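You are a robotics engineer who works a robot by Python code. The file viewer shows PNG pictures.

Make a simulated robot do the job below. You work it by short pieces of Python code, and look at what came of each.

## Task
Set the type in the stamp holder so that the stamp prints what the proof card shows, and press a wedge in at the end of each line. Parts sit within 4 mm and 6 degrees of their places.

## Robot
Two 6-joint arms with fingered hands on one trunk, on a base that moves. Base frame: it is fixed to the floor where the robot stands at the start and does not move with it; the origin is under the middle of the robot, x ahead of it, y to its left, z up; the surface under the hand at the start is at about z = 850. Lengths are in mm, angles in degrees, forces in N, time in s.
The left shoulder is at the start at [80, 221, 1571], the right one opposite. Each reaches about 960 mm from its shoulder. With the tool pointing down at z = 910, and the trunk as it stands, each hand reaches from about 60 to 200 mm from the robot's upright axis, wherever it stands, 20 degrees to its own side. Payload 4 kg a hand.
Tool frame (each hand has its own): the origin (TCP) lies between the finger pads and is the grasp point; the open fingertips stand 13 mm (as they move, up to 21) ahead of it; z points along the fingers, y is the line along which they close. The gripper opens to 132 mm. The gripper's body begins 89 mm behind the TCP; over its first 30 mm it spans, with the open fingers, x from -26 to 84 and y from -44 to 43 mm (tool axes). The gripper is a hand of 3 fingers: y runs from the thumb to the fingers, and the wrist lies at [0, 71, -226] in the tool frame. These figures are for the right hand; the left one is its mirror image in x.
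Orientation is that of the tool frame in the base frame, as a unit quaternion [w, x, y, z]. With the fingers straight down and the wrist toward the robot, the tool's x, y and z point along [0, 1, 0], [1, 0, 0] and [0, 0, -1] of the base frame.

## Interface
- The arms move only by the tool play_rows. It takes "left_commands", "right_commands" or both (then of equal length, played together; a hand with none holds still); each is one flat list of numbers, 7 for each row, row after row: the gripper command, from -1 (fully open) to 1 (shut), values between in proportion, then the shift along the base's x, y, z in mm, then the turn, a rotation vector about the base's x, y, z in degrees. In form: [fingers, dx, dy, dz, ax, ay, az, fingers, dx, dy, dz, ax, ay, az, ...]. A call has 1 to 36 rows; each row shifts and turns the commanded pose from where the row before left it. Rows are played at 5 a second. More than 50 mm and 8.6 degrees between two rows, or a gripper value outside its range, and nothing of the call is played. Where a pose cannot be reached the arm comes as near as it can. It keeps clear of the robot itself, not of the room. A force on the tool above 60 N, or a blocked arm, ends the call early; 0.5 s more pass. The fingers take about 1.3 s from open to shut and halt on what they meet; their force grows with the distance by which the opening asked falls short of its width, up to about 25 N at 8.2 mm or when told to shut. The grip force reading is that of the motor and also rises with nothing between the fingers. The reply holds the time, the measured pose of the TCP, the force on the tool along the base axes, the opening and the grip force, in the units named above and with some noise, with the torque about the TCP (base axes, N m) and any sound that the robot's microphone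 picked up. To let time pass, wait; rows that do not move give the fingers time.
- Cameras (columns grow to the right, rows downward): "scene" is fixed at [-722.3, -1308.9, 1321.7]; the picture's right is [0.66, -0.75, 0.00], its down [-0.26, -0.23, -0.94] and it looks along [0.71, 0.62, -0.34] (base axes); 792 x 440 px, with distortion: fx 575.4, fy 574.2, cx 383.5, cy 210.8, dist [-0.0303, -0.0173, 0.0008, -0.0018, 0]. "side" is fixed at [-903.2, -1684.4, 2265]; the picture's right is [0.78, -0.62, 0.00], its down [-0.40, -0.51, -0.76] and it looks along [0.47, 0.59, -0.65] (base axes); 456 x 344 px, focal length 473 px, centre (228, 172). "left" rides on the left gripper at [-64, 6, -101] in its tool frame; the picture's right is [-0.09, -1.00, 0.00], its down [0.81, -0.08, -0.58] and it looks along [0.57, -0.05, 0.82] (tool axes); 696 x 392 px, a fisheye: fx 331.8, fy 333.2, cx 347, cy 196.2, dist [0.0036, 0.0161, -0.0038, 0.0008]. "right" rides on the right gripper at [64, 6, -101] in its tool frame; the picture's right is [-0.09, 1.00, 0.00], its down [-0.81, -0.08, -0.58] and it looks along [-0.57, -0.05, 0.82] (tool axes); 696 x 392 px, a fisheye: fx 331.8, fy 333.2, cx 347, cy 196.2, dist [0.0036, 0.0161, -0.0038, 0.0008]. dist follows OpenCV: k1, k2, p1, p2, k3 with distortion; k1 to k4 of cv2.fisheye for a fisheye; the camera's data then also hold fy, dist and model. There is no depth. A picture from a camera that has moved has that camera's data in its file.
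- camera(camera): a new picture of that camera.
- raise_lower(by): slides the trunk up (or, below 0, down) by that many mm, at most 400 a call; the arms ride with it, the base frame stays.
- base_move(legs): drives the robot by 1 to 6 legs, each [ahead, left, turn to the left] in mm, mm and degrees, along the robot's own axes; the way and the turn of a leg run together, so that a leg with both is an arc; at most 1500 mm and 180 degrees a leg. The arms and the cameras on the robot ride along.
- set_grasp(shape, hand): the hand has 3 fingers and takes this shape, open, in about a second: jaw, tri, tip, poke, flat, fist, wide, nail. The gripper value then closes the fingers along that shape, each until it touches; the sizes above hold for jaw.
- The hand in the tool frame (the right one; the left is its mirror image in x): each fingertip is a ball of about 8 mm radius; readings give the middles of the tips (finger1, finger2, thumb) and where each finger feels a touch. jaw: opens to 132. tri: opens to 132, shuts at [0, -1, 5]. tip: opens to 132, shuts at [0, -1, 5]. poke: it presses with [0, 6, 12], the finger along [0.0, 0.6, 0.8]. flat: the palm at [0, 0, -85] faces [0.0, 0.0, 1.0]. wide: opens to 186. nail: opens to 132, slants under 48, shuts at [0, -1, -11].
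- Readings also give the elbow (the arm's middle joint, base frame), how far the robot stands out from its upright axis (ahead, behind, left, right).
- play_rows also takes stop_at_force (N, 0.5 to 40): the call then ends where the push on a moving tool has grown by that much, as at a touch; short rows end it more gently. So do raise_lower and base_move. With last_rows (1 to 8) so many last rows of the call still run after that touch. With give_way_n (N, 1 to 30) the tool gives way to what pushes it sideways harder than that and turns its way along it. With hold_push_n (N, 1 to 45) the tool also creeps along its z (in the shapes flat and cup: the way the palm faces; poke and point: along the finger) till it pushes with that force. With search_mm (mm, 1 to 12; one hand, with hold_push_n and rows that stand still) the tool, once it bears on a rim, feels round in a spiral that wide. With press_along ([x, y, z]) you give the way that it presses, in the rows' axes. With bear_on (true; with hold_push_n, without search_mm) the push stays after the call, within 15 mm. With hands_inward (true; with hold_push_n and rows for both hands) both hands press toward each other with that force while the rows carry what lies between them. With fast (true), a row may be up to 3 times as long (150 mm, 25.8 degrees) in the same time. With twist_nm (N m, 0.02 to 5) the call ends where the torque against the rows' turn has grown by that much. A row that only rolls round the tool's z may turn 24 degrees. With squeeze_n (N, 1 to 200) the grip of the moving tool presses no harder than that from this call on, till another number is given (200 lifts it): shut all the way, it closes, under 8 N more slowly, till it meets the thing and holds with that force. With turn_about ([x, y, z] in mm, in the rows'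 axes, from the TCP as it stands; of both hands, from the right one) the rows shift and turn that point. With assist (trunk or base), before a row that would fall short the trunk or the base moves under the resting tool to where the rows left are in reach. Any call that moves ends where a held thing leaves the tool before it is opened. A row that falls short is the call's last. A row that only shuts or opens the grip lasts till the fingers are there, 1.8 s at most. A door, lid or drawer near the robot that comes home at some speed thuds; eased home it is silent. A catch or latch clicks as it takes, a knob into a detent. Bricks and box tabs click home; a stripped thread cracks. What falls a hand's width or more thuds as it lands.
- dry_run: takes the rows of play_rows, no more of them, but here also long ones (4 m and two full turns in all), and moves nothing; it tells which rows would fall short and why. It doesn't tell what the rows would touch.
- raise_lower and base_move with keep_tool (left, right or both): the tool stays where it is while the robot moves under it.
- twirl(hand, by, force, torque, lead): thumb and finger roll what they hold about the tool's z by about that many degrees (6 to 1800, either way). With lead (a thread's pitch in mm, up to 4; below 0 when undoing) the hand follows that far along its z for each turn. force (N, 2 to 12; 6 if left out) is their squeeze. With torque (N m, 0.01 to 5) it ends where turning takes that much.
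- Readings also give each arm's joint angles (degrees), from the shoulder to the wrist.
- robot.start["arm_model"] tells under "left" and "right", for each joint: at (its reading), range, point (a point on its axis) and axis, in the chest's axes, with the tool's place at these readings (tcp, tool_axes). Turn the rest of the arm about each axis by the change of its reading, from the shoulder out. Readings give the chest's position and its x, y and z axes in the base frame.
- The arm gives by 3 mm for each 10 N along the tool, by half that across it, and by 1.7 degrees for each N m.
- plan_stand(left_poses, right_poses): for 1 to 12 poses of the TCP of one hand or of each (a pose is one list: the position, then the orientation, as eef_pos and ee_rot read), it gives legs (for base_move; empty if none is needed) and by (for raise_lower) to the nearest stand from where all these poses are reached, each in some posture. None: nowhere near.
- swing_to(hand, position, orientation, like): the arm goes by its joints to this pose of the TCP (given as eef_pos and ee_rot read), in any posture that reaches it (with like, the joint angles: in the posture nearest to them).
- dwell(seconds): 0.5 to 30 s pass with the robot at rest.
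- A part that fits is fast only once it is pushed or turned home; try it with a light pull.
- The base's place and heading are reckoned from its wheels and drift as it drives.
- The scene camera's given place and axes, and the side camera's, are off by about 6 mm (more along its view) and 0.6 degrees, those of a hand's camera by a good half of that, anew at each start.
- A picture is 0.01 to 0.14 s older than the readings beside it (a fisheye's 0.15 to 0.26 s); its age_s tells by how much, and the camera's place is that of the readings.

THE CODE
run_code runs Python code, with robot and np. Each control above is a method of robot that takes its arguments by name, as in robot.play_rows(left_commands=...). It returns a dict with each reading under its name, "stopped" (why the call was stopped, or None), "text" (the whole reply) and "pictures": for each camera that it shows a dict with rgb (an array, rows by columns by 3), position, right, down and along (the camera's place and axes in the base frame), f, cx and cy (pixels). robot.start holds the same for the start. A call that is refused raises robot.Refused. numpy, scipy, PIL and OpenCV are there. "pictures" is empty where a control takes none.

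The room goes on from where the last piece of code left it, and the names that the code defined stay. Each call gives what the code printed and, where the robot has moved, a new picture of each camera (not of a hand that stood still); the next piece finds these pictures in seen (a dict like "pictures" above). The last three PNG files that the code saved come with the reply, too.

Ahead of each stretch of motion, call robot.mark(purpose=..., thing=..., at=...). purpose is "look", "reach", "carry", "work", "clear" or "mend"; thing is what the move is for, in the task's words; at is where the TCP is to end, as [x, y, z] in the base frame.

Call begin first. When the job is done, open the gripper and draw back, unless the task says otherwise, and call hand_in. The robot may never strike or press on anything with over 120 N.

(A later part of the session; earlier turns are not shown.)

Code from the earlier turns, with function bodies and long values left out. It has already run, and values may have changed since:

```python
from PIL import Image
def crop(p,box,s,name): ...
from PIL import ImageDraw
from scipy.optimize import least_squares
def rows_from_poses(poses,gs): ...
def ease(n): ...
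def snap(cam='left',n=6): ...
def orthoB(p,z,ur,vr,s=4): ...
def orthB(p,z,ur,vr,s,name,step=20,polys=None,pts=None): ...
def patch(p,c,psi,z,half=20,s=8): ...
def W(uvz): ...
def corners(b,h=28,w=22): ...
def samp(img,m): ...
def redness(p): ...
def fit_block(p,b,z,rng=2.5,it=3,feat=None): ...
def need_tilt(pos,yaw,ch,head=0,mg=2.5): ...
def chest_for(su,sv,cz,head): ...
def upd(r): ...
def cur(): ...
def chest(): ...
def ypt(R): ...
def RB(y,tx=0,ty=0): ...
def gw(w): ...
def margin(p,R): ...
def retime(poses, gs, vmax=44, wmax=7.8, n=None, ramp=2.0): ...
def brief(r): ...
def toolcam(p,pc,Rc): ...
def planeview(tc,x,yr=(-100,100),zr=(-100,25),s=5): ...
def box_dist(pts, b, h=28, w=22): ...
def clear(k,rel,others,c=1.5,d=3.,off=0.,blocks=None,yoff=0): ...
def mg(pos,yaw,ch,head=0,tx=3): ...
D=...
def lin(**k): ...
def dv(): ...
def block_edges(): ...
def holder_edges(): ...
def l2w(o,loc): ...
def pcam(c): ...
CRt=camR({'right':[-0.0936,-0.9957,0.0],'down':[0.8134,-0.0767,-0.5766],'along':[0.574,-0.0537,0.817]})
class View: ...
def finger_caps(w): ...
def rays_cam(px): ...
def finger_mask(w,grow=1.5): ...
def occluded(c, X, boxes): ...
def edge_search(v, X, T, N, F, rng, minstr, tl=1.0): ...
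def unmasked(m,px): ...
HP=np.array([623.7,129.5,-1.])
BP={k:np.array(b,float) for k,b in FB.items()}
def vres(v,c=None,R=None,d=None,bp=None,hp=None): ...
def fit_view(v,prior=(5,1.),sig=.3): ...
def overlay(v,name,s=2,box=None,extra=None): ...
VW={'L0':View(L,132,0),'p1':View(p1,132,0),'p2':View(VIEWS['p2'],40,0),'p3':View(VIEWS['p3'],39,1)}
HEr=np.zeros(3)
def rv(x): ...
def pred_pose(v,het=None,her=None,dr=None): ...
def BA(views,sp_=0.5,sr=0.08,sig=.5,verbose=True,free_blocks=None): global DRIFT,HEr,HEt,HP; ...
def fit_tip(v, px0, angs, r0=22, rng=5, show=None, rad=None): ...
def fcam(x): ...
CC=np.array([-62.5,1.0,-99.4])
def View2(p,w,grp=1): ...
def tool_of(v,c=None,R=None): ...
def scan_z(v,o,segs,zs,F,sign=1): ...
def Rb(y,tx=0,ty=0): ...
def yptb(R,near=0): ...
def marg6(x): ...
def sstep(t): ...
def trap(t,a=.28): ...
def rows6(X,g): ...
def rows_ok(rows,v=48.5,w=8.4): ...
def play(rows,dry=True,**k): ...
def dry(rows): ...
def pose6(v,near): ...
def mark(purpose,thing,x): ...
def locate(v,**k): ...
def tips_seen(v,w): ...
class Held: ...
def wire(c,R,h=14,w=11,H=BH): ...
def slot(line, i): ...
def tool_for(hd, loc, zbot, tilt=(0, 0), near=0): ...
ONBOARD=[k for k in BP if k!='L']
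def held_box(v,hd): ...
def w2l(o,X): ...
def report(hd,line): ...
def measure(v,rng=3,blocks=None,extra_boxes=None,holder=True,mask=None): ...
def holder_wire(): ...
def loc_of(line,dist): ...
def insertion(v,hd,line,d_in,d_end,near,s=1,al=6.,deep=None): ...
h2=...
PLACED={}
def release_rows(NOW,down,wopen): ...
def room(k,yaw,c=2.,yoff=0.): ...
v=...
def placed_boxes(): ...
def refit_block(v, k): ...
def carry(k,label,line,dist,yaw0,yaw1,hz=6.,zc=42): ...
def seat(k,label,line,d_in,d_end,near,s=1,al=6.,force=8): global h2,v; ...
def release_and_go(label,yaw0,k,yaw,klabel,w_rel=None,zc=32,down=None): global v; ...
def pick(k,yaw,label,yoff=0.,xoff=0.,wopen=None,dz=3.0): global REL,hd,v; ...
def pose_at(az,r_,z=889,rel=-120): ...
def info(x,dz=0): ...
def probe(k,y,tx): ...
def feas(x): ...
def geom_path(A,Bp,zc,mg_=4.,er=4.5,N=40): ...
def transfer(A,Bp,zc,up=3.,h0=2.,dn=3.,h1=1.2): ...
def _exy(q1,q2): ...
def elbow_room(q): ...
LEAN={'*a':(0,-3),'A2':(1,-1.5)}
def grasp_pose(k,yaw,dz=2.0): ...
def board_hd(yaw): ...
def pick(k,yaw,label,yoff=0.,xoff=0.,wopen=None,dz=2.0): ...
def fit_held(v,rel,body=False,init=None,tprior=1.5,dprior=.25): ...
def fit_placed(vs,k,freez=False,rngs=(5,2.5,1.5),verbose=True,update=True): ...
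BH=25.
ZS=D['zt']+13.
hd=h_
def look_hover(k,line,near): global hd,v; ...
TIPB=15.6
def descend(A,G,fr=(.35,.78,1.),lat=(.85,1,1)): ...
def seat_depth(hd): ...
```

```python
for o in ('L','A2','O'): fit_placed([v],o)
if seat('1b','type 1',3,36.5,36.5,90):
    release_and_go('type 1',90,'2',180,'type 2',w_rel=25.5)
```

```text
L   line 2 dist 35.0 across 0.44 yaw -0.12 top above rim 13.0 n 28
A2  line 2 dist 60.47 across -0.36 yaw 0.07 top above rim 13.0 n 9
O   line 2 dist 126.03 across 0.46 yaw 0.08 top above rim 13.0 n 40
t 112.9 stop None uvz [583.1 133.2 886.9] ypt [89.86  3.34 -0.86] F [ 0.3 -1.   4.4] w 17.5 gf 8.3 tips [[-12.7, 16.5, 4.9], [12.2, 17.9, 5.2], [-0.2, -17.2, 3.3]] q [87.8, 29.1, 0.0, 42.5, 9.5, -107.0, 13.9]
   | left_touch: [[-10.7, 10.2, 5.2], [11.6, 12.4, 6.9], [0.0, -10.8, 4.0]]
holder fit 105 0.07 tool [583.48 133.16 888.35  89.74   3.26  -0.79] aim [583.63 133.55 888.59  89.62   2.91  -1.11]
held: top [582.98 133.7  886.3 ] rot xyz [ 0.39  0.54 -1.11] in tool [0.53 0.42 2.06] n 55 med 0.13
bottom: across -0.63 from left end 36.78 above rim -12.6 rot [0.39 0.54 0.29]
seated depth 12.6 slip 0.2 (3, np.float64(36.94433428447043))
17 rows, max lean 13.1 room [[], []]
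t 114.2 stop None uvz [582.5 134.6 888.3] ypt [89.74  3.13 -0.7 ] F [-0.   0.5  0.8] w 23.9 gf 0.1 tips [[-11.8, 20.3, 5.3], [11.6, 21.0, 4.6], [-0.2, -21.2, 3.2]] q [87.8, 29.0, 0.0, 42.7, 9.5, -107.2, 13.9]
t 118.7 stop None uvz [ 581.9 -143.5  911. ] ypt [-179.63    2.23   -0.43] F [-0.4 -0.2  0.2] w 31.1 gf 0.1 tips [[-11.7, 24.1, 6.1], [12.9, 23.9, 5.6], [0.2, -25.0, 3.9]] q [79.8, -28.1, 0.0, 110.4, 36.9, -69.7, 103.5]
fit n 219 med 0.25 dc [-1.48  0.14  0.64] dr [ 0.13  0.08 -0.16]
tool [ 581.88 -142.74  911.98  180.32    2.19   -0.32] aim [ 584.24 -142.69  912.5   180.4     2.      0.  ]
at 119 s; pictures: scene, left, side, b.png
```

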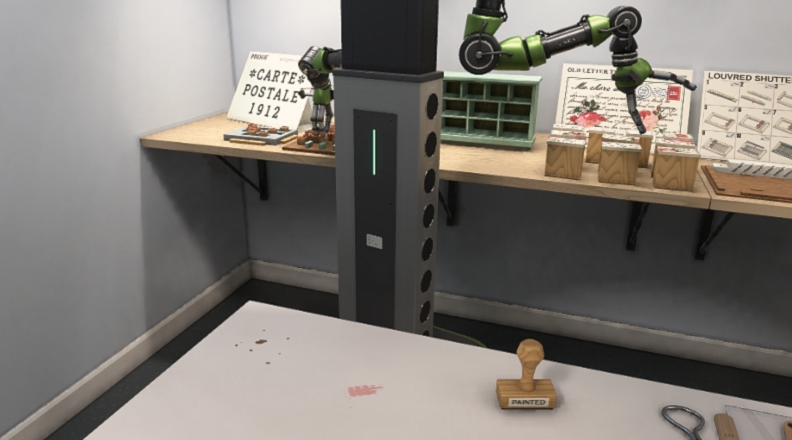

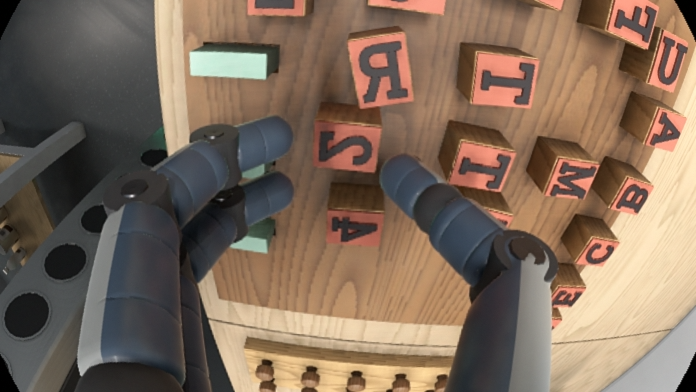

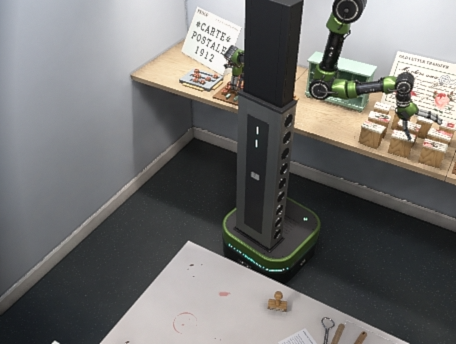

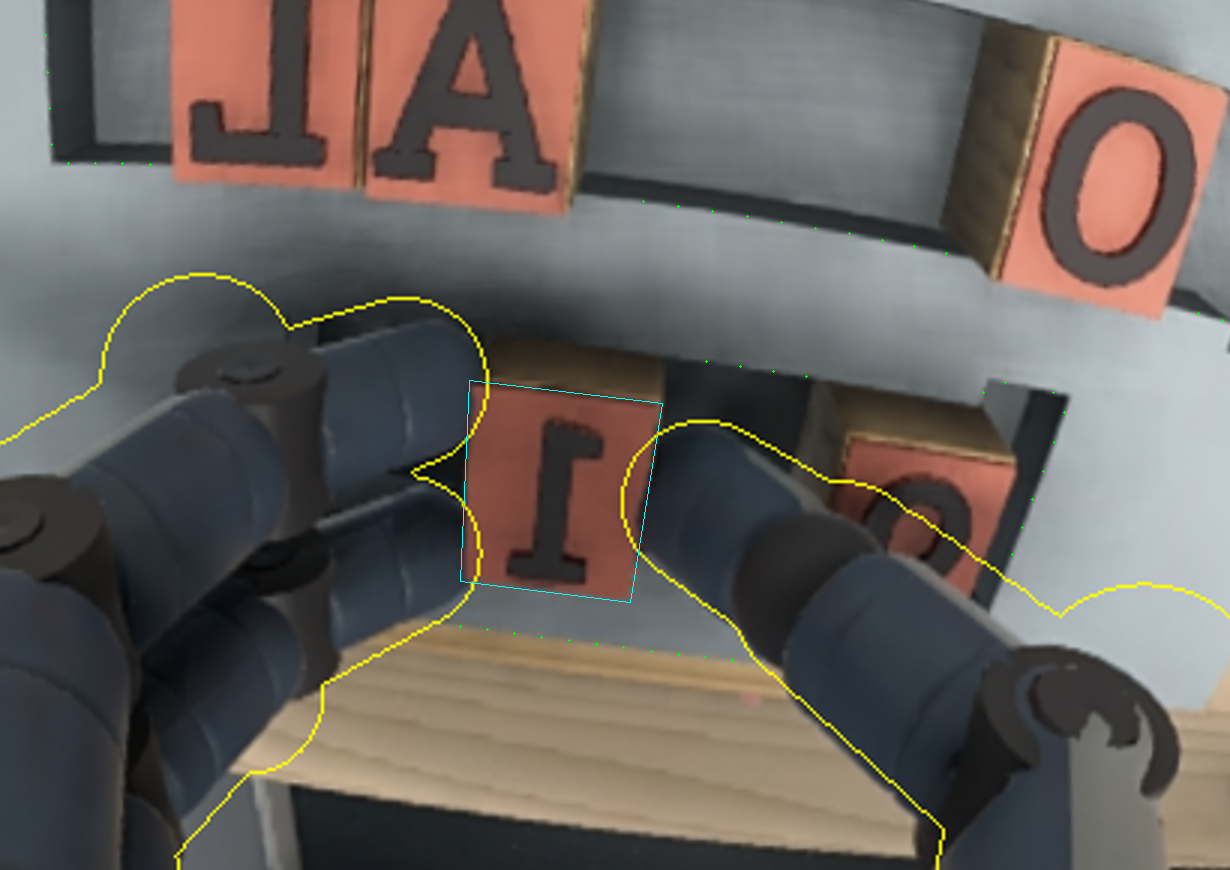

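```python
def seat_depth(hd): return min(D['dep']-.3,BH-(TIPB-hd.tc[2]))+.3
WD={'w1':np.array([530.,-120,0]),'w2':np.array([529.,-169,0]),'w3':np.array([528.,-217,0])}; WS=np.array([35.,11.5,885.])
wviews=['p1','h9','g9','hA2','gA2','h2','h1b']
def rect_samples(h,w):
    cs=np.array([[h,w,0],[h,-w,0],[-h,-w,0],[-h,w,0]])/2; ns=[(1,0,0),(0,-1,0),(-1,0,0),(0,1,0)]; L_=[];T_=[];N_=[]
    for i in range(4):
        for t in (np.linspace(.3,.7,3) if i%2==0 else np.linspace(.1,.9,9)):
            L_.append(cs[i]*(1-t)+cs[(i+1)%4]*t); e=cs[(i+1)%4]-cs[i]; T_.append(e/np.linalg.norm(e)); N_.append(ns[i])
    return np.array(L_),np.array(T_),np.array(N_,float)
UL,UT,UN=rect_samples(1,1)
def fit_wedges(views,rngs=(12,6,3,2)):
    global WS
    for rng in rngs:
        M=[]
        for vn in views:
            w_=VW[vn]
            for k,o in WD.items():
                X=l2w(o,UL*[WS[0],WS[1],0]+[0,0,WS[2]])
                if (((X-w_.c)@w_.R.T)[:,2]<20).any(): continue
                px,n,st,ok,ppm=edge_search(w_,X,l2w([0,0,o[2]],UT),l2w([0,0,o[2]],UN),w_.f[...,1],rng,8,tl=.8)
                g_=w_.f[...,1]-w_.f[...,0]
                ok&=unmasked(finger_mask(w_.w),px+2*n)&unmasked(finger_mask(w_.w),px-2*n)&(np.nan_to_num(samp(g_,px-2*n))>8)&(np.nan_to_num(samp(w_.f[...,1],px-2*n))>140)
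                if ok.sum(): M.append((w_,k,UL[ok],px[ok],n[ok]))
        ks=list(WD); x0=np.r_[WS,np.concatenate([WD[k] for k in ks])]
        f=lambda x: np.concatenate([((w_.pr(l2w(x[3+3*ks.index(k):6+3*ks.index(k)],l_*[x[0],x[1],0]+[0,0,x[2]]))-px)*n).sum(1)/.5 for w_,k,l_,px,n in M]+[(x-x0)/10])
        s=least_squares(f,x0,loss='soft_l1'); WS=s.x[:3].copy()
        for i,k in enumerate(ks): WD[k]=s.x[3+3*i:6+3*i].copy()
    print(WS.round(2),{k:a.round(1) for k,a in WD.items()},len(s.fun),np.median(abs(s.fun))*.5)
fit_wedges(wviews)
def wedge_wire(k,bw=8,H=24):
    o=WD[k]; t=np.array([[1,1],[1,-1],[-1,-1],[-1,1],[1,1]])/2
    top=l2w(o,np.c_[t*WS[:2],np.full(5,WS[2])]); return [top]
def crop_over(w_,box,s,extra):
    im=Image.fromarray(w_.p['rgb']).crop(box); im=im.resize((im.width*s,im.height*s),Image.BICUBIC); dr=ImageDraw.Draw(im)
    for pl in extra: dr.line([tuple(q) for q in (w_.pr(pl)+.5-box[:2])*s],fill=(255,0,255))
    return im
ex=sum([wedge_wire(k) for k in WD],[])
crop_over(VW['hA2'],(420,30,570,250),5,ex).save('a.png'); crop_over(VW['h9'],(450,0,696,140),5,ex).save('b.png'); crop_over(VW['gA2'],(420,30,600,250),5,[]).save('c.png')
```

```text
[ 35.44  11.02 878.86] {'w1': array([ 530.4, -112.8,   -1.3]), 'w2': array([ 529.1, -162.8,   -1.3]), 'w3': array([ 527.8, -212.9,   -1.3])} 360 0.09014287279012274
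at 119 s; pictures: a.png, b.png, c.png
```

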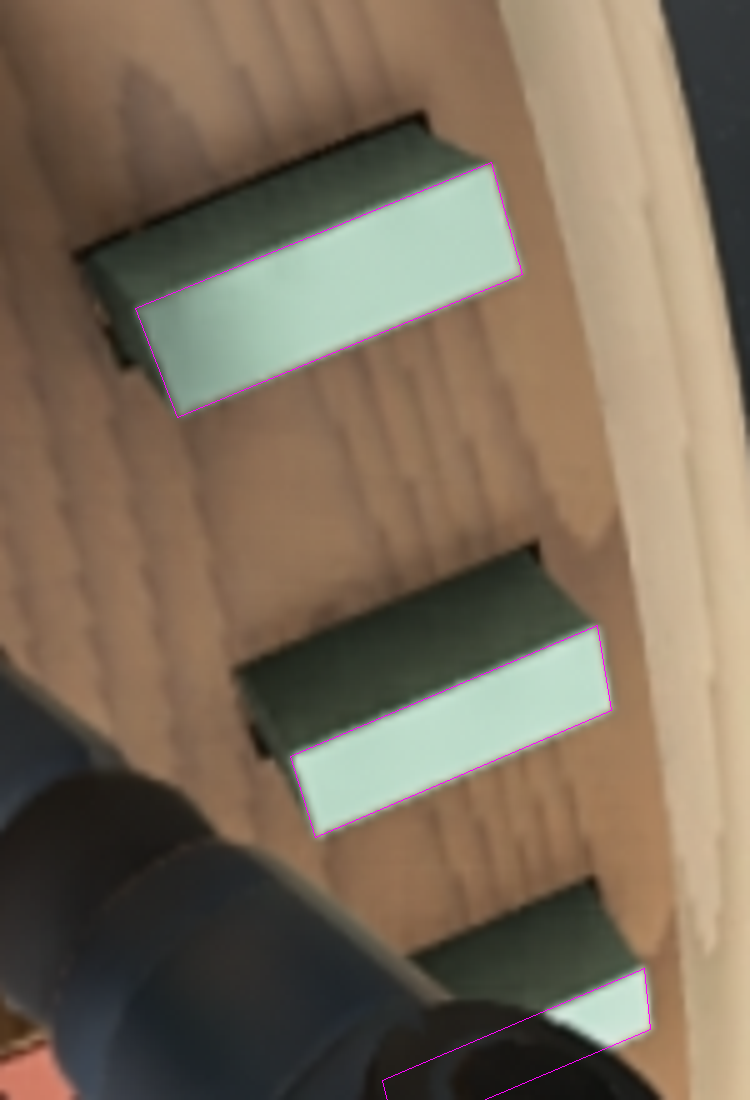

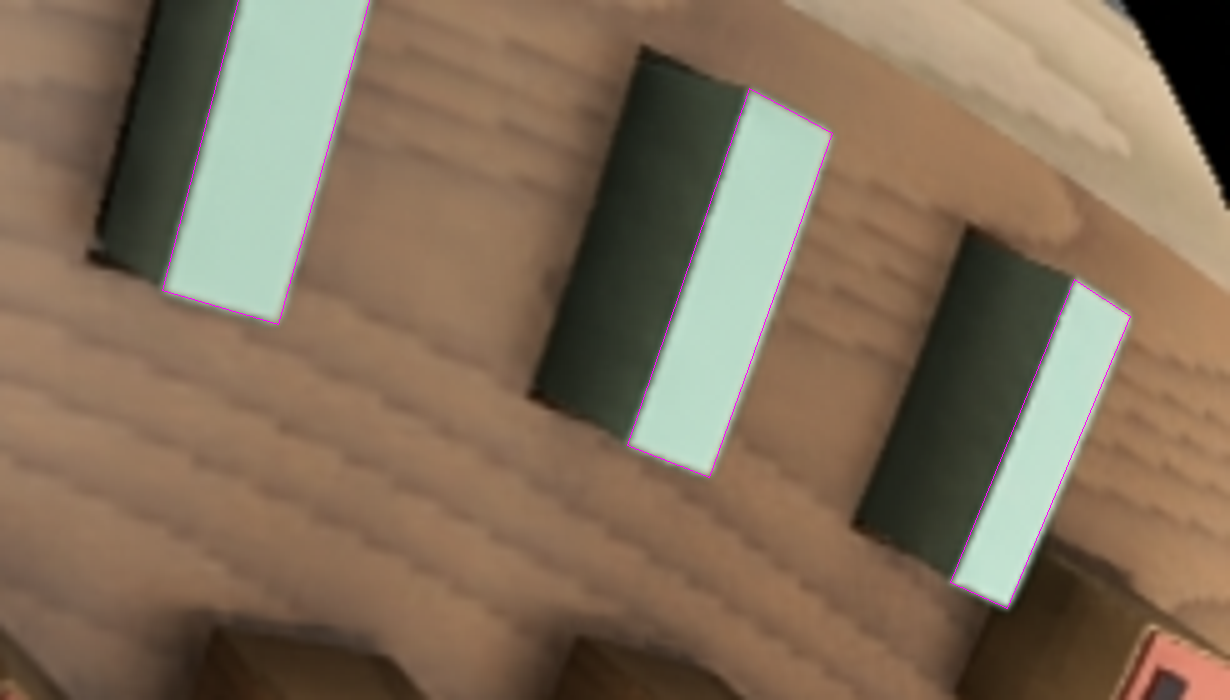

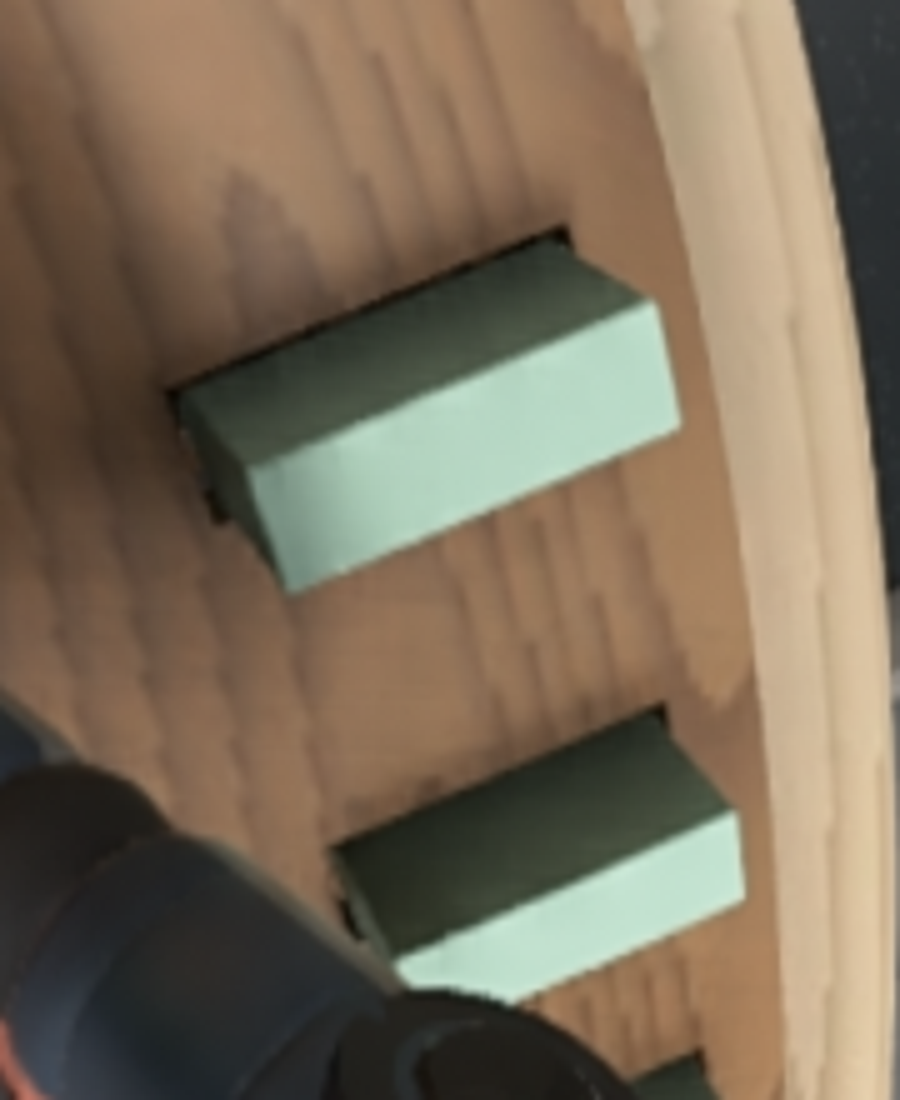

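```python
def pick(k,yaw,label,yoff=0.,xoff=0.,wopen=None,dz=2.0):
    global hd,v,REL
    v=VW['h'+k]; refit_block(v,k); NOW=pose6(v,yaw); G=grasp_pose(k,yaw,dz); REL=int(90*round((yaw-BP[k][2])/90))
    w0=22 if REL%180 else 28; wopen=wopen or w0+4
    G[:3]+=Rb(*G[3:])@[xoff,yoff,0]
    rows=rows6(descend(NOW,G),gw(wopen))+[[gw(wopen),0,0,0,0,0,0]]
    mark('reach',label,G); r=play(rows+[[1,0,0,0,0,0,0]],squeeze_n=8)
    ONBOARD.remove(k)
    v=VW['g'+k]=View2(snap()[0],w0-1); locate(v,blocks=ONBOARD,holder=False); print('tool',pose6(v,yaw).round(2),'aim',G.round(2))
    tp,tR=tool_of(v); R0=rv([0,0,pose6(v,yaw)[3]-REL]); c0=np.array([tp[0],tp[1],D['zb']])
    hd=fit_held(v,REL,init=(tR.T@(c0-tp),tR.T@R0),tprior=.4,dprior=.4)
    t=r.get('left_touch')
    ok=abs(r['left_grip_width']-w0+2.5)<3.2 and r['left_grasp_force']>5 and t is not None and len(t)==3 and all(isinstance(a,(list,np.ndarray)) for a in t) and -2.5<hd.tc[2]<3.8 and abs(hd.tc[0])<3 and hd.n>35 and not r['stopped']
    print('=> ok' if ok else '=> CHECK'); return ok
def insertion(v,hd,line,d_in,d_end,near,s=1,al=6.,deep=None):
    # d_in: one number, or (passing the neighbours' tops, passing the rim)
    NOW=pose6(v,near); deep=seat_depth(hd) if deep is None else deep
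    h0=(hd.c-hd.R[:,2]*BH)[2]-D['zt']; dt,dr=(d_in,d_in) if np.isscalar(d_in) else d_in
    st=[]
    if h0>12: st+=[(-.3,max(14.8,h0-2.5),0,dt),(-.4,12.,al*.1,dt),(-.6,8.,al*.3,(dt+dr)/2),(-.9,4.,al*.65,dr)]
    else: st+=[(-.9,max(2.5,h0*.55),al*.55,dr)]
    st+=[(-1.0,1.5,al,dr),(-.9,-.5,al,dr),(.2,-1.0,al,dr),(1.1,-1.6,al,dr),(1.0,-3.5,al*.7,dr),(.5,-6.5,al*.3,dr)]
    m=int(np.ceil(abs(d_end-dr)/3.)) if abs(d_end-dr)>.3 else 0
    st+=[(.1,-deep+1.5,0,dr)]+([(0,-deep+1.2*(1-j/m),0,dr+(d_end-dr)*j/m) for j in range(1,m+1)] if m else [(0,-deep,0,dr)])
    return np.array([NOW]+[tool_for(hd,loc_of(line,d_)+[s*a,0],D['zt']+z,tilt=(0,s*t),near=near) for a,z,t,d_ in st])
if pick('2',180,'type 2'): carry('2','type 2',3,12.5,180,180,hz=18,zc=44)
```

```text
refit 2 [-0.01 -0.07 -0.03] 19
t 120.7 stop None uvz [ 583.5 -141.5  888.9] ypt [-179.65    2.1     0.17] F [-0.2  0.1  0.1] w 24.1 gf 7.8 tips [[-12.5, 19.7, 4.9], [12.1, 19.7, 5.0], [0.1, -20.2, 4.0]] q [79.6, -26.8, 0.0, 105.9, 37.8, -67.3, 101.8]
   | left_touch: [[-9.8, 13.4, 5.0], [10.7, 13.8, 5.3], [-0.4, -13.9, 4.0]]
fit n 172 med 0.25 dc [-0.05  0.26  0.01] dr [ 0.14 -0.02 -0.07]
tool [ 584.44 -141.67  889.4   180.33    1.99    0.07] aim [ 584.23 -142.76  889.5   180.37    2.      0.  ]
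held: top [ 584.   -143.44  887.27] rot xyz [-0.07 -0.09  0.52] in tool [1.76 0.37 2.15] n 54 med 0.14
=> ok
13 rows, max lean 2.1
t 124.2 stop None uvz [583.8 159.2 916.5] ypt [178.54   2.03   0.3 ] F [ 0.8 -0.2 -0.6] w 23.9 gf 8.3 tips [[-12.5, 19.7, 4.9], [12.1, 19.7, 5.0], [0.1, -20.2, 4.0]] q [93.5, 18.1, 0.0, 64.7, 38.3, -80.0, 91.4]
   | left_touch: [[-10.1, 13.8, 4.5], [10.9, 13.7, 5.2], [0.7, -14.4, 3.7]]
holder fit 134 0.09 dc [-0.8   0.6   0.49] tool [584.68 160.1  917.42 178.49   2.09   0.2 ]
held: top [584.35 158.28 914.78] rot xyz [-1.14 -0.49 -1.08] in tool [1.83 0.18 2.66] n 70 med 0.11
bottom: across 0.61 from left end 12.84 above rim 15.88 rot [-1.14 -0.49  0.32]
9   line 3 dist 84.29 across -0.39 yaw -0.14 top above rim 13.0 n 40
1b not seen
at 124 s; pictures: scene, left, side, a.png
```

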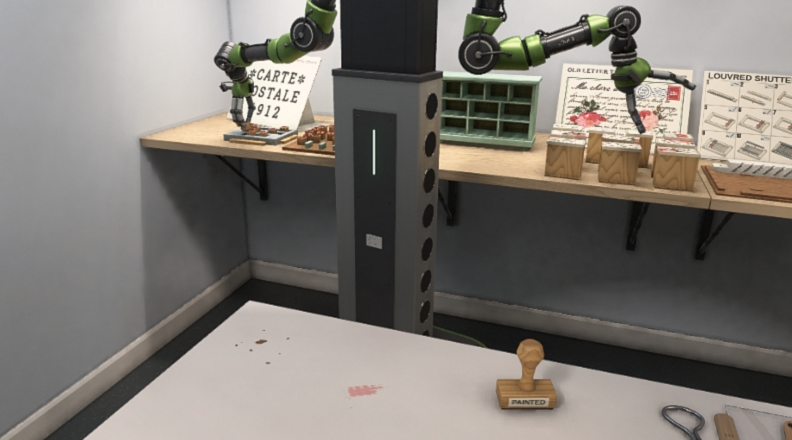

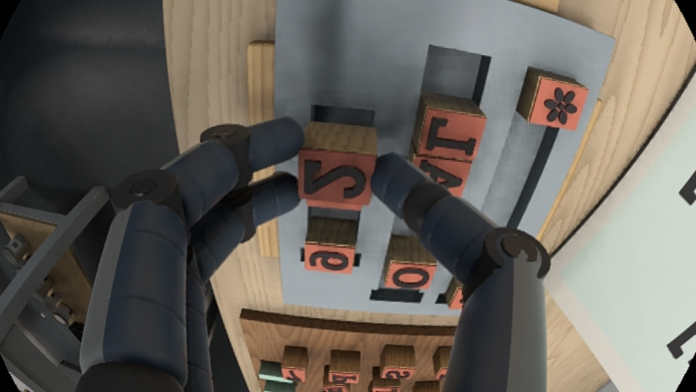

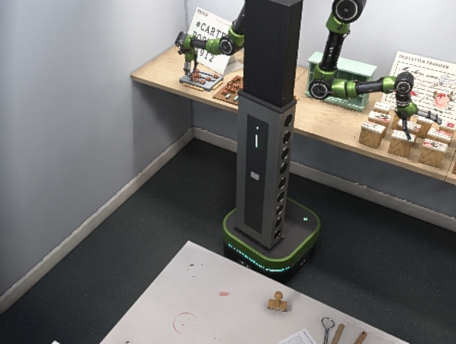

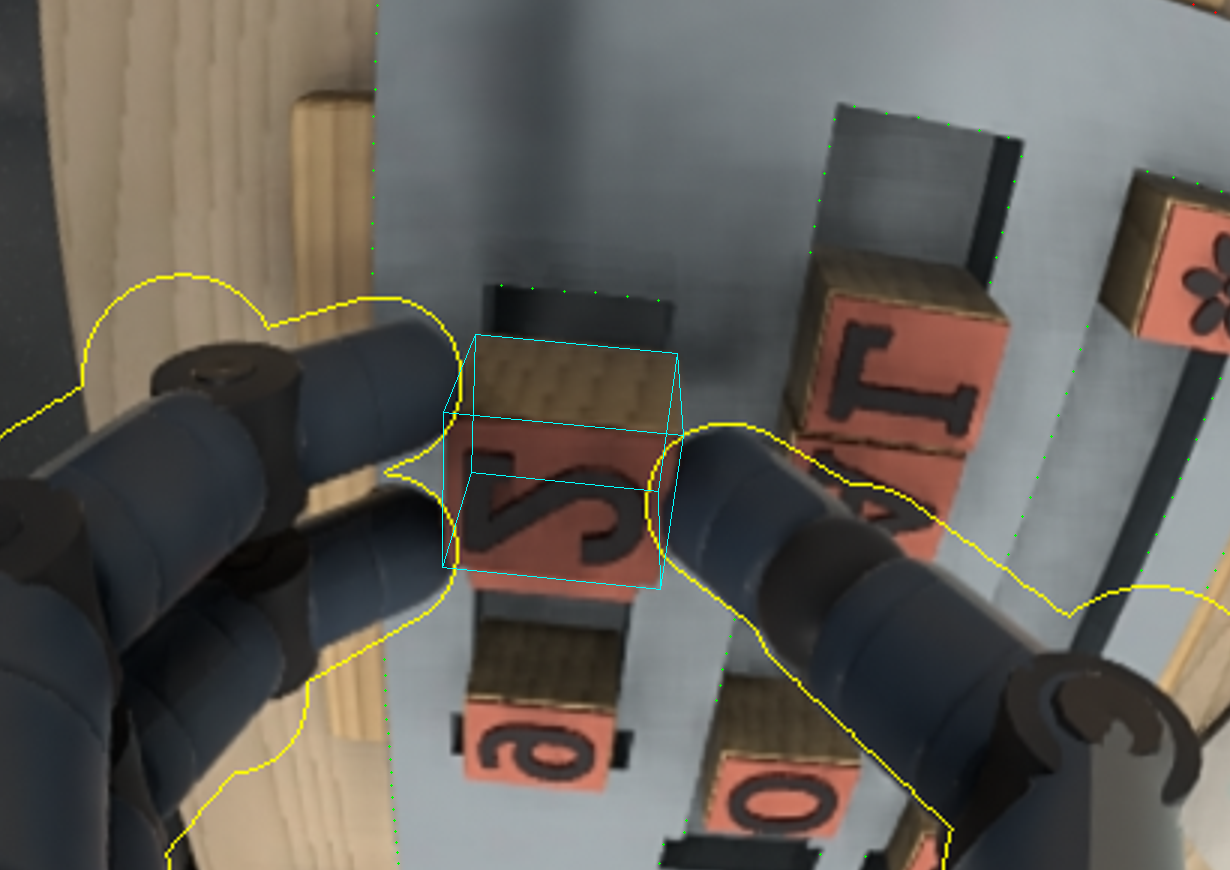

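```python
fit_placed([VW['s1b']],'9',update=False); fit_placed([VW['i1b']],'9',update=False,rngs=(9,4,2))
def edge_dist(w_,line,d0,side=1,rng=6,aa=np.linspace(-10,10,9)):
    # along-position of a placed block's top edge (side=+1 right edge, -1 left edge)
    X=l2w(HP,np.array([[loc_of(line,d0)[0]+a,loc_of(line,d0)[1],ZS] for a in aa])); N=np.tile(l2w([0,0,HP[2]],[0,-side,0]),(len(X),1)); T=np.tile(l2w([0,0,HP[2]],[1,0,0]),(len(X),1))
    px,n,st,ok,ppm=edge_search(w_,X,T,N,w_.red,rng,4); e=((px-w_.pr(X))*n).sum(1)/ppm
    return (d0+side*e[ok]).round(1)
print(edge_dist(v,3,47.6,rng=4))
for o in ('L','A2','*a'): fit_placed([v],o)
crop(VW['s1b'].p,(330,100,530,260),5,'b.png')
```

```text
9   line 3 dist 84.18 across -0.7 yaw -0.12 top above rim 13.0 n 9
9   line 3 dist 87.96 across -0.59 yaw -0.08 top above rim 13.0 n 8
[47.7 47.7 47.8 47.6 47.5 47.6 47.6 47.5 47.4]
L   line 2 dist 35.43 across 0.58 yaw 0.07 top above rim 13.0 n 40
A2  line 2 dist 58.38 across -0.28 yaw -0.13 top above rim 13.0 n 16
*a  line 1 dist 11.94 across 0.49 yaw 2.07 top above rim 13.0 n 40
at 124 s; pictures: b.png
```

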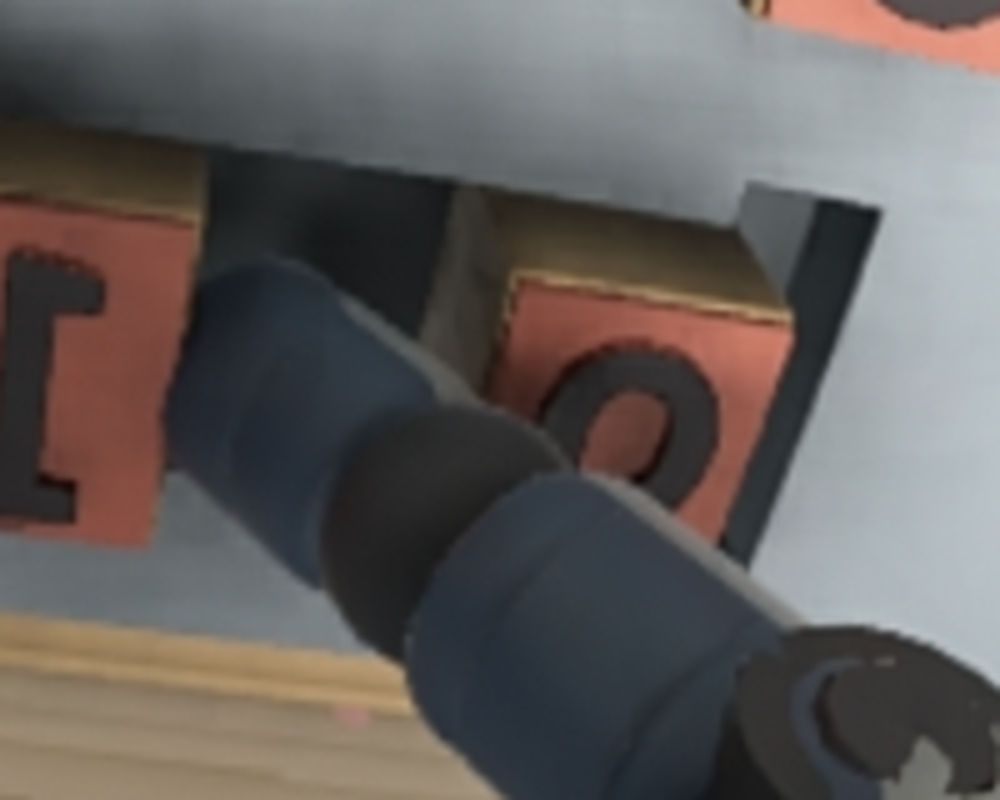

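```python
for vn in ('i1b','s1b'):
    print(vn,'left',edge_dist(VW[vn],3,71,-1,rng=10,aa=np.linspace(4,12,5)),'right',edge_dist(VW[vn],3,92,1,rng=10,aa=np.linspace(0,12,5)))
# thumb outline in its own plane, at the lengthwise grip
tcv=dict(v.p); tcv['position']=CC; M=rv(HEr)@CRt; tcv['right'],tcv['down'],tcv['along']=M
planeview(tcv,0,yr=(-70,10),zr=(-50,25),s=10).save('b.png')
```

```text
i1b left [69.1 69.2 69.2 69.3 69.2] right [90.4 90.6 90.5 90.6 90.5]
s1b left [70.  70.2 70.2 70.2 70.1] right [91.5 91.5 91.5 91.5 91.4]
at 124 s; pictures: b.png
```

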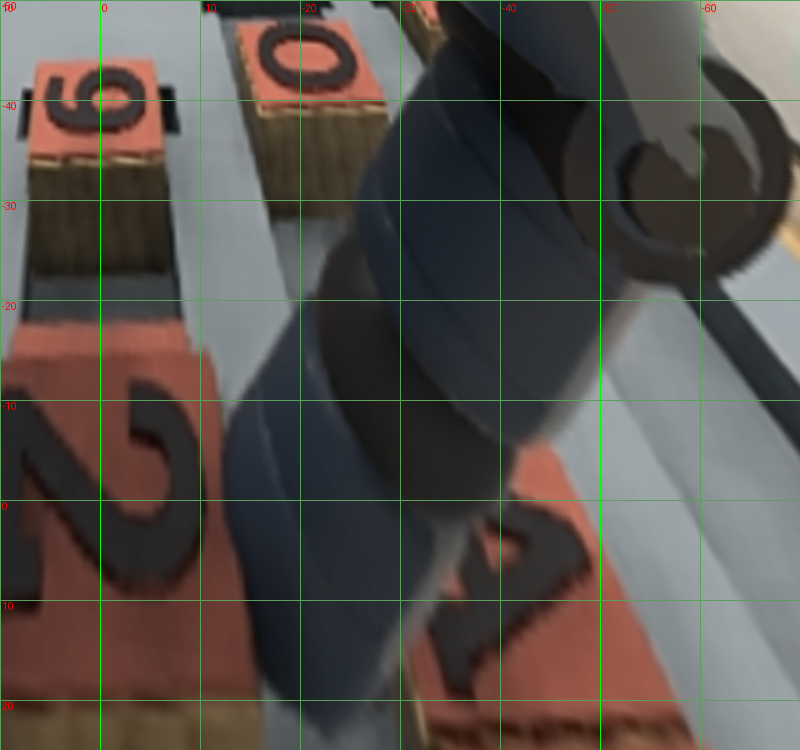

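```python
PLACED['9']=(3,84.3); PLACED['1b']=(3,36.9)
def seat(k,label,line,d_in,d_end,near,s=1,al=6.,force=8,ztcp=None):
    global v,h2
    deep=seat_depth(hd) if ztcp is None else min(seat_depth(hd),BH+hd.tc[2]-13-ztcp+.5)
    X=insertion(v,hd,line,d_in,d_end,near,s=s,al=al,deep=deep); rows=rows6(X,1)
    if not dry(rows): print(X.round(1)); return False
    mark('carry',label,X[-1]); r=play(rows,stop_at_force=force)
    v=VW['s'+k]=View2(snap()[0],(22 if REL%180 else 28)-1)
    for rng in (9,5,3,2): n=measure(v,rng,blocks=[],extra_boxes=[held_box(v,hd)]+placed_boxes()); e=fit_view(v)
    print('holder fit',n,round(e,2),'tool',pose6(v,near).round(2),'aim',X[-1].round(2))
    h2=fit_held(v,REL,init=(hd.tc,hd.tR),tprior=.7,dprior=.5); report(h2,line)
    overlay(v,'b.png',3,box=(150,10,560,300),extra=wire(h2.c,h2.R)[:1])
    tp,tR=tool_of(v); bot=w2l(HP,tp+tR@hd.tc-(tR@hd.tR)[:,2]*BH); slip=np.linalg.norm(h2.tc-hd.tc); f=np.array(r['left_contact_force'])
    ok=(not r['stopped']) and D['zt']-bot[2]>5.5 and slip<2 and np.linalg.norm(f)<6
    PLACED[k]=(line,float((D['l7'] if line<3 else D['l4'])/2-w2l(HP,h2.c)[1])); print('seated' if ok else 'NOT SEATED','depth',round(D['zt']-bot[2],1),'slip',round(slip,1),PLACED[k])
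    return ok
seat('2','type 2',3,(12.3,13.6),13.6,180,ztcp=5.5)
```

```text
t 127.0 stop None uvz [585.2 158.5 893.1] ypt [178.16   2.6   -1.11] F [-0.8  0.6 -0.3] w 24.1 gf 8.1 tips [[-11.6, 20.0, 5.4], [12.1, 19.7, 5.0], [0.1, -20.2, 4.0]] q [93.1, 18.2, 0.0, 60.4, 38.4, -75.7, 88.1]
   | left_touch: [[-10.7, 15.1, 5.1], [11.8, 14.4, 4.8], [-0.4, -12.8, 3.8]]
holder fit 129 0.09 tool [585.04 158.44 894.19 178.23   2.92  -1.24] aim [584.29 158.8  891.93 178.23   2.59  -0.94]
held: top [584.15 156.55 891.55] rot xyz [ 0.32  0.22 -1.44] in tool [1.97 0.69 2.64] n 39 med 0.1
bottom: across 0.13 from left end 13.94 above rim -7.36 rot [ 0.32  0.22 -0.05]
seated depth 7.4 slip 0.5 (3, 14.075230800616005)
at 127 s; pictures: scene, left, side, b.png
```

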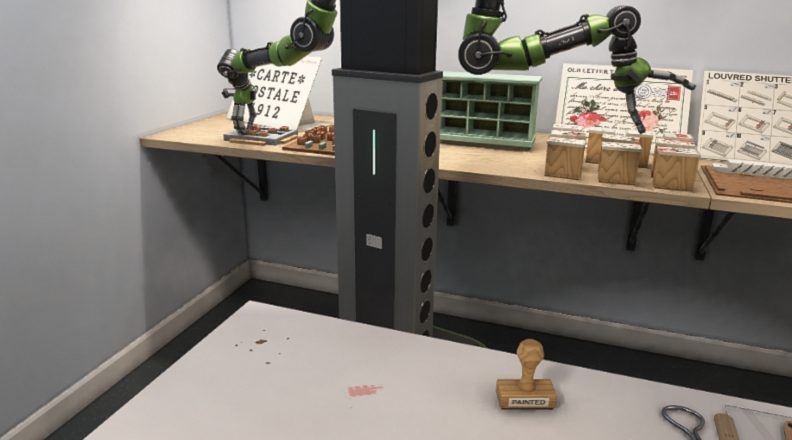

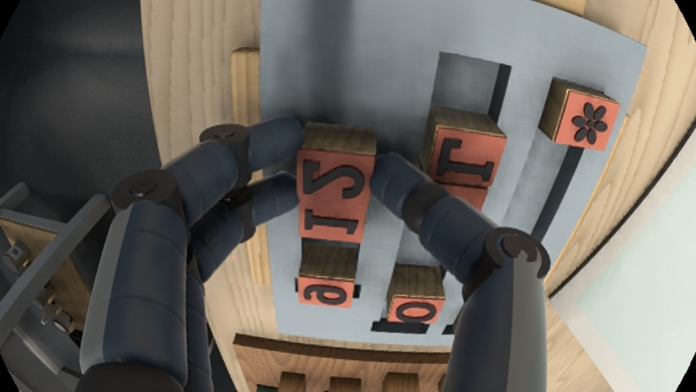

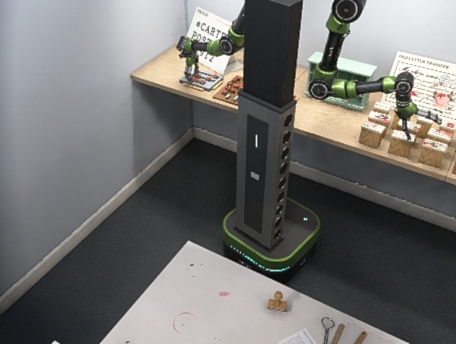

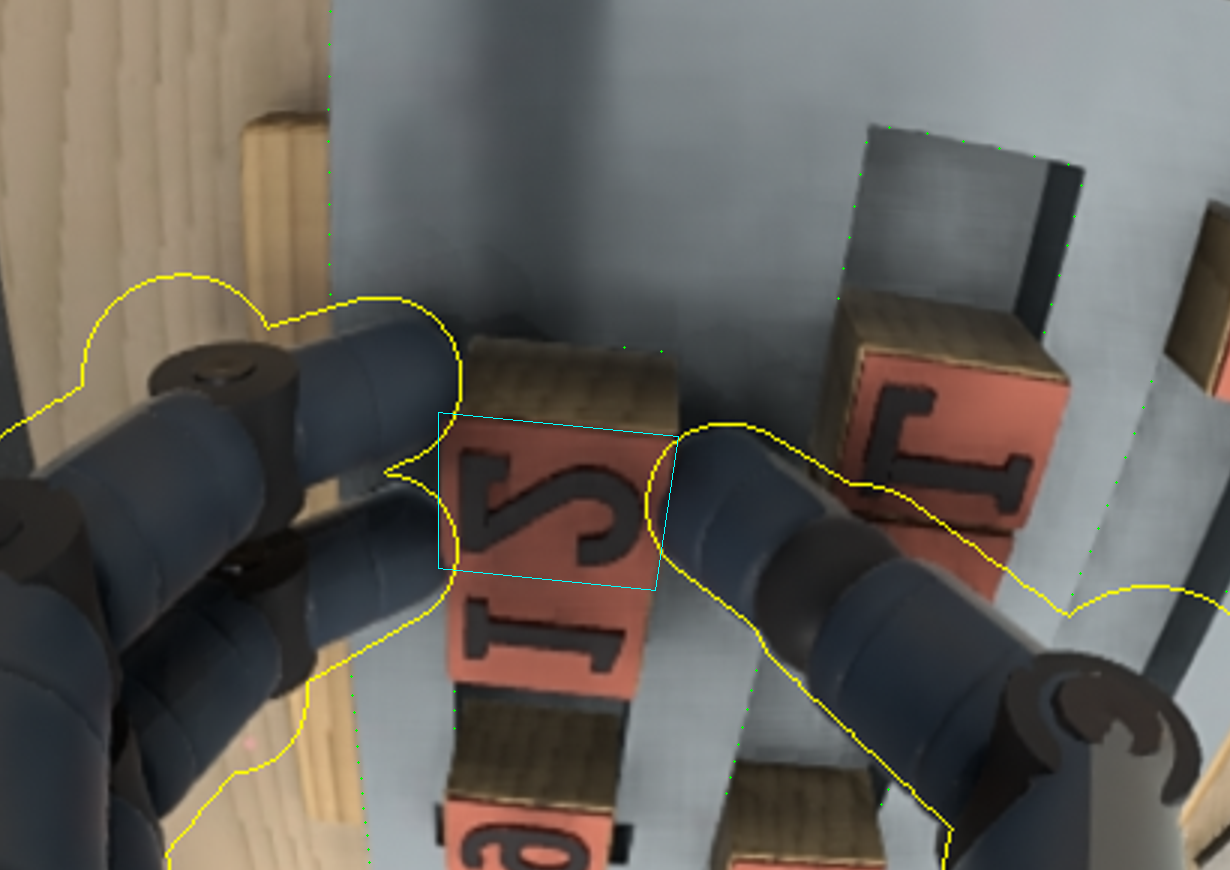

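```python
release_and_go('type 2',180,'E1',177,'type E',down=1.5,w_rel=32)
```

```text
14 rows, max lean 2.9 room [[], []]
t 128.2 stop None uvz [585.2 158.8 890.7] ypt [178.16   2.6   -1.11] F [-0.7  0.1  0.1] w 30.7 gf 0.1 tips [[-12.2, 24.9, 6.3], [11.7, 24.4, 5.0], [-0.4, -23.9, 3.0]] q [93.2, 18.4, 0.0, 59.9, 38.5, -75.4, 87.8]
   | left_touch: [-, -, [-0.1, -33.6, 3.5]]
t 132.2 stop None uvz [ 746.3 -234.7  909.5] ypt [177.3    1.81   0.03] F [ 0.4  0.5 -0.2] w 31.3 gf 0.1 tips [[-12.2, 24.9, 6.3], [11.7, 24.4, 5.0], [0.2, -25.3, 3.6]] q [33.4, -19.1, 0.0, 104.5, 18.9, -51.1, 148.8]
fit n 89 med 0.26 dc [-0.27 -0.1   0.18] dr [-0.11 -0.01 -0.11]
tool [ 745.92 -234.18  912.18  177.19    1.53   -0.13] aim [ 747.7  -232.94  912.5   177.18    2.      0.  ]
at 132 s; pictures: scene, left, side
```

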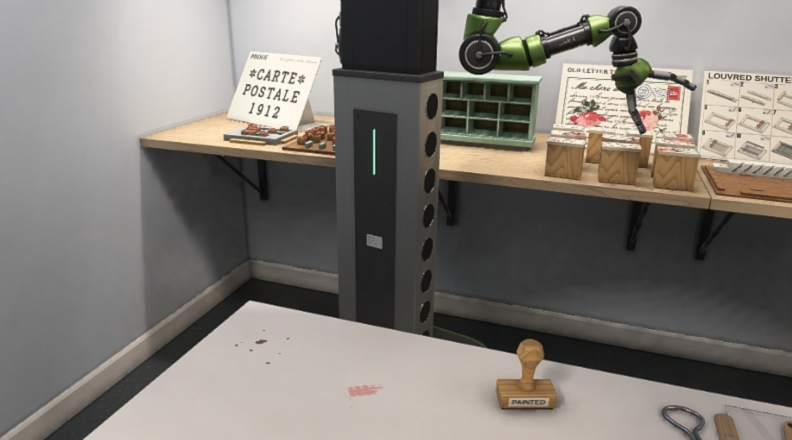

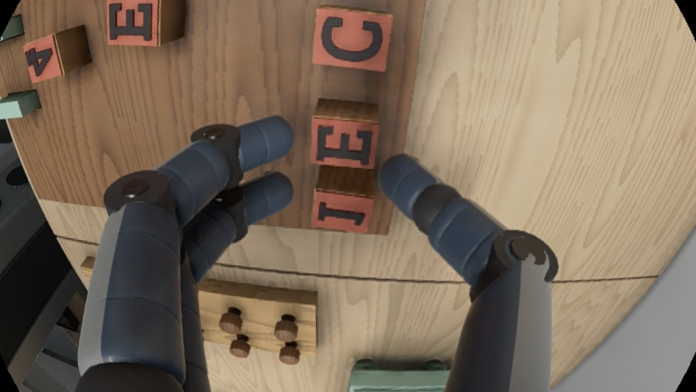

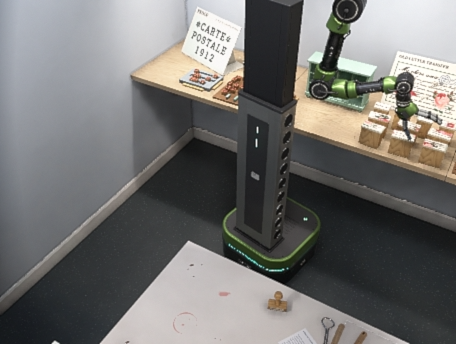

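```python
if pick('E1',177,'type E'): carry('E1','type E',2,11.5,177,180,hz=18,zc=44)
```

```text
refit E1 [-0.03 -0.01  0.47] 21
t 134.3 stop None uvz [ 746.9 -232.9  888. ] ypt [177.71   2.25   0.19] F [-0.3  0.   0.2] w 25.5 gf 8.2 tips [[-11.5, 19.1, 5.6], [12.0, 19.6, 4.5], [0.3, -21.0, 2.9]] q [33.4, -17.8, 0.0, 99.7, 19.3, -48.0, 148.2]
   | left_touch: [[-11.3, 13.0, 5.4], [10.5, 14.5, 5.1], [0.1, -14.0, 4.0]]
fit n 66 med 0.3 dc [ 0.17  0.35 -0.38] dr [ 0.29  0.11 -0.01]
tool [ 747.18 -232.28  888.45  177.67    2.21    0.46] aim [ 747.67 -232.95  889.5   177.65    2.      0.  ]
held: top [ 747.27 -233.1   887.52] rot xyz [-0.3  -0.   -3.46] in tool [ 0.81 -0.16  0.94] n 56 med 0.19
=> ok
15 rows, max lean 2.2
t 138.4 stop None uvz [633.9 191.9 918.3] ypt [179.69   1.88  -0.1 ] F [0.2 0.5 0.6] w 24.9 gf 7.6 tips [[-12.3, 18.8, 5.4], [12.0, 19.6, 4.5], [0.3, -21.0, 2.9]] q [88.7, 25.8, 0.0, 53.1, 38.8, -73.1, 93.3]
   | left_touch: [[-10.8, 13.7, 4.4], [10.5, 13.9, 5.3], [0.0, -15.1, 3.5]]
holder fit 140 0.1 dc [-0.69  0.18 -1.08] tool [633.61 192.96 918.44 179.58   2.11  -0.18]
held: top [633.91 192.27 917.06] rot xyz [-1.23 -0.5  -2.13] in tool [ 0.69 -0.35  1.36] n 72 med 0.12
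bottom: across 1.32 from left end 11.13 above rim 18.16 rot [-1.23 -0.5  -0.74]
L not seen
O   line 2 dist 126.57 across 0.36 yaw 0.21 top above rim 13.0 n 36
A2  line 2 dist 58.47 across -0.19 yaw 0.55 top above rim 13.0 n 39
at 138 s; pictures: scene, left, side, a.png
```

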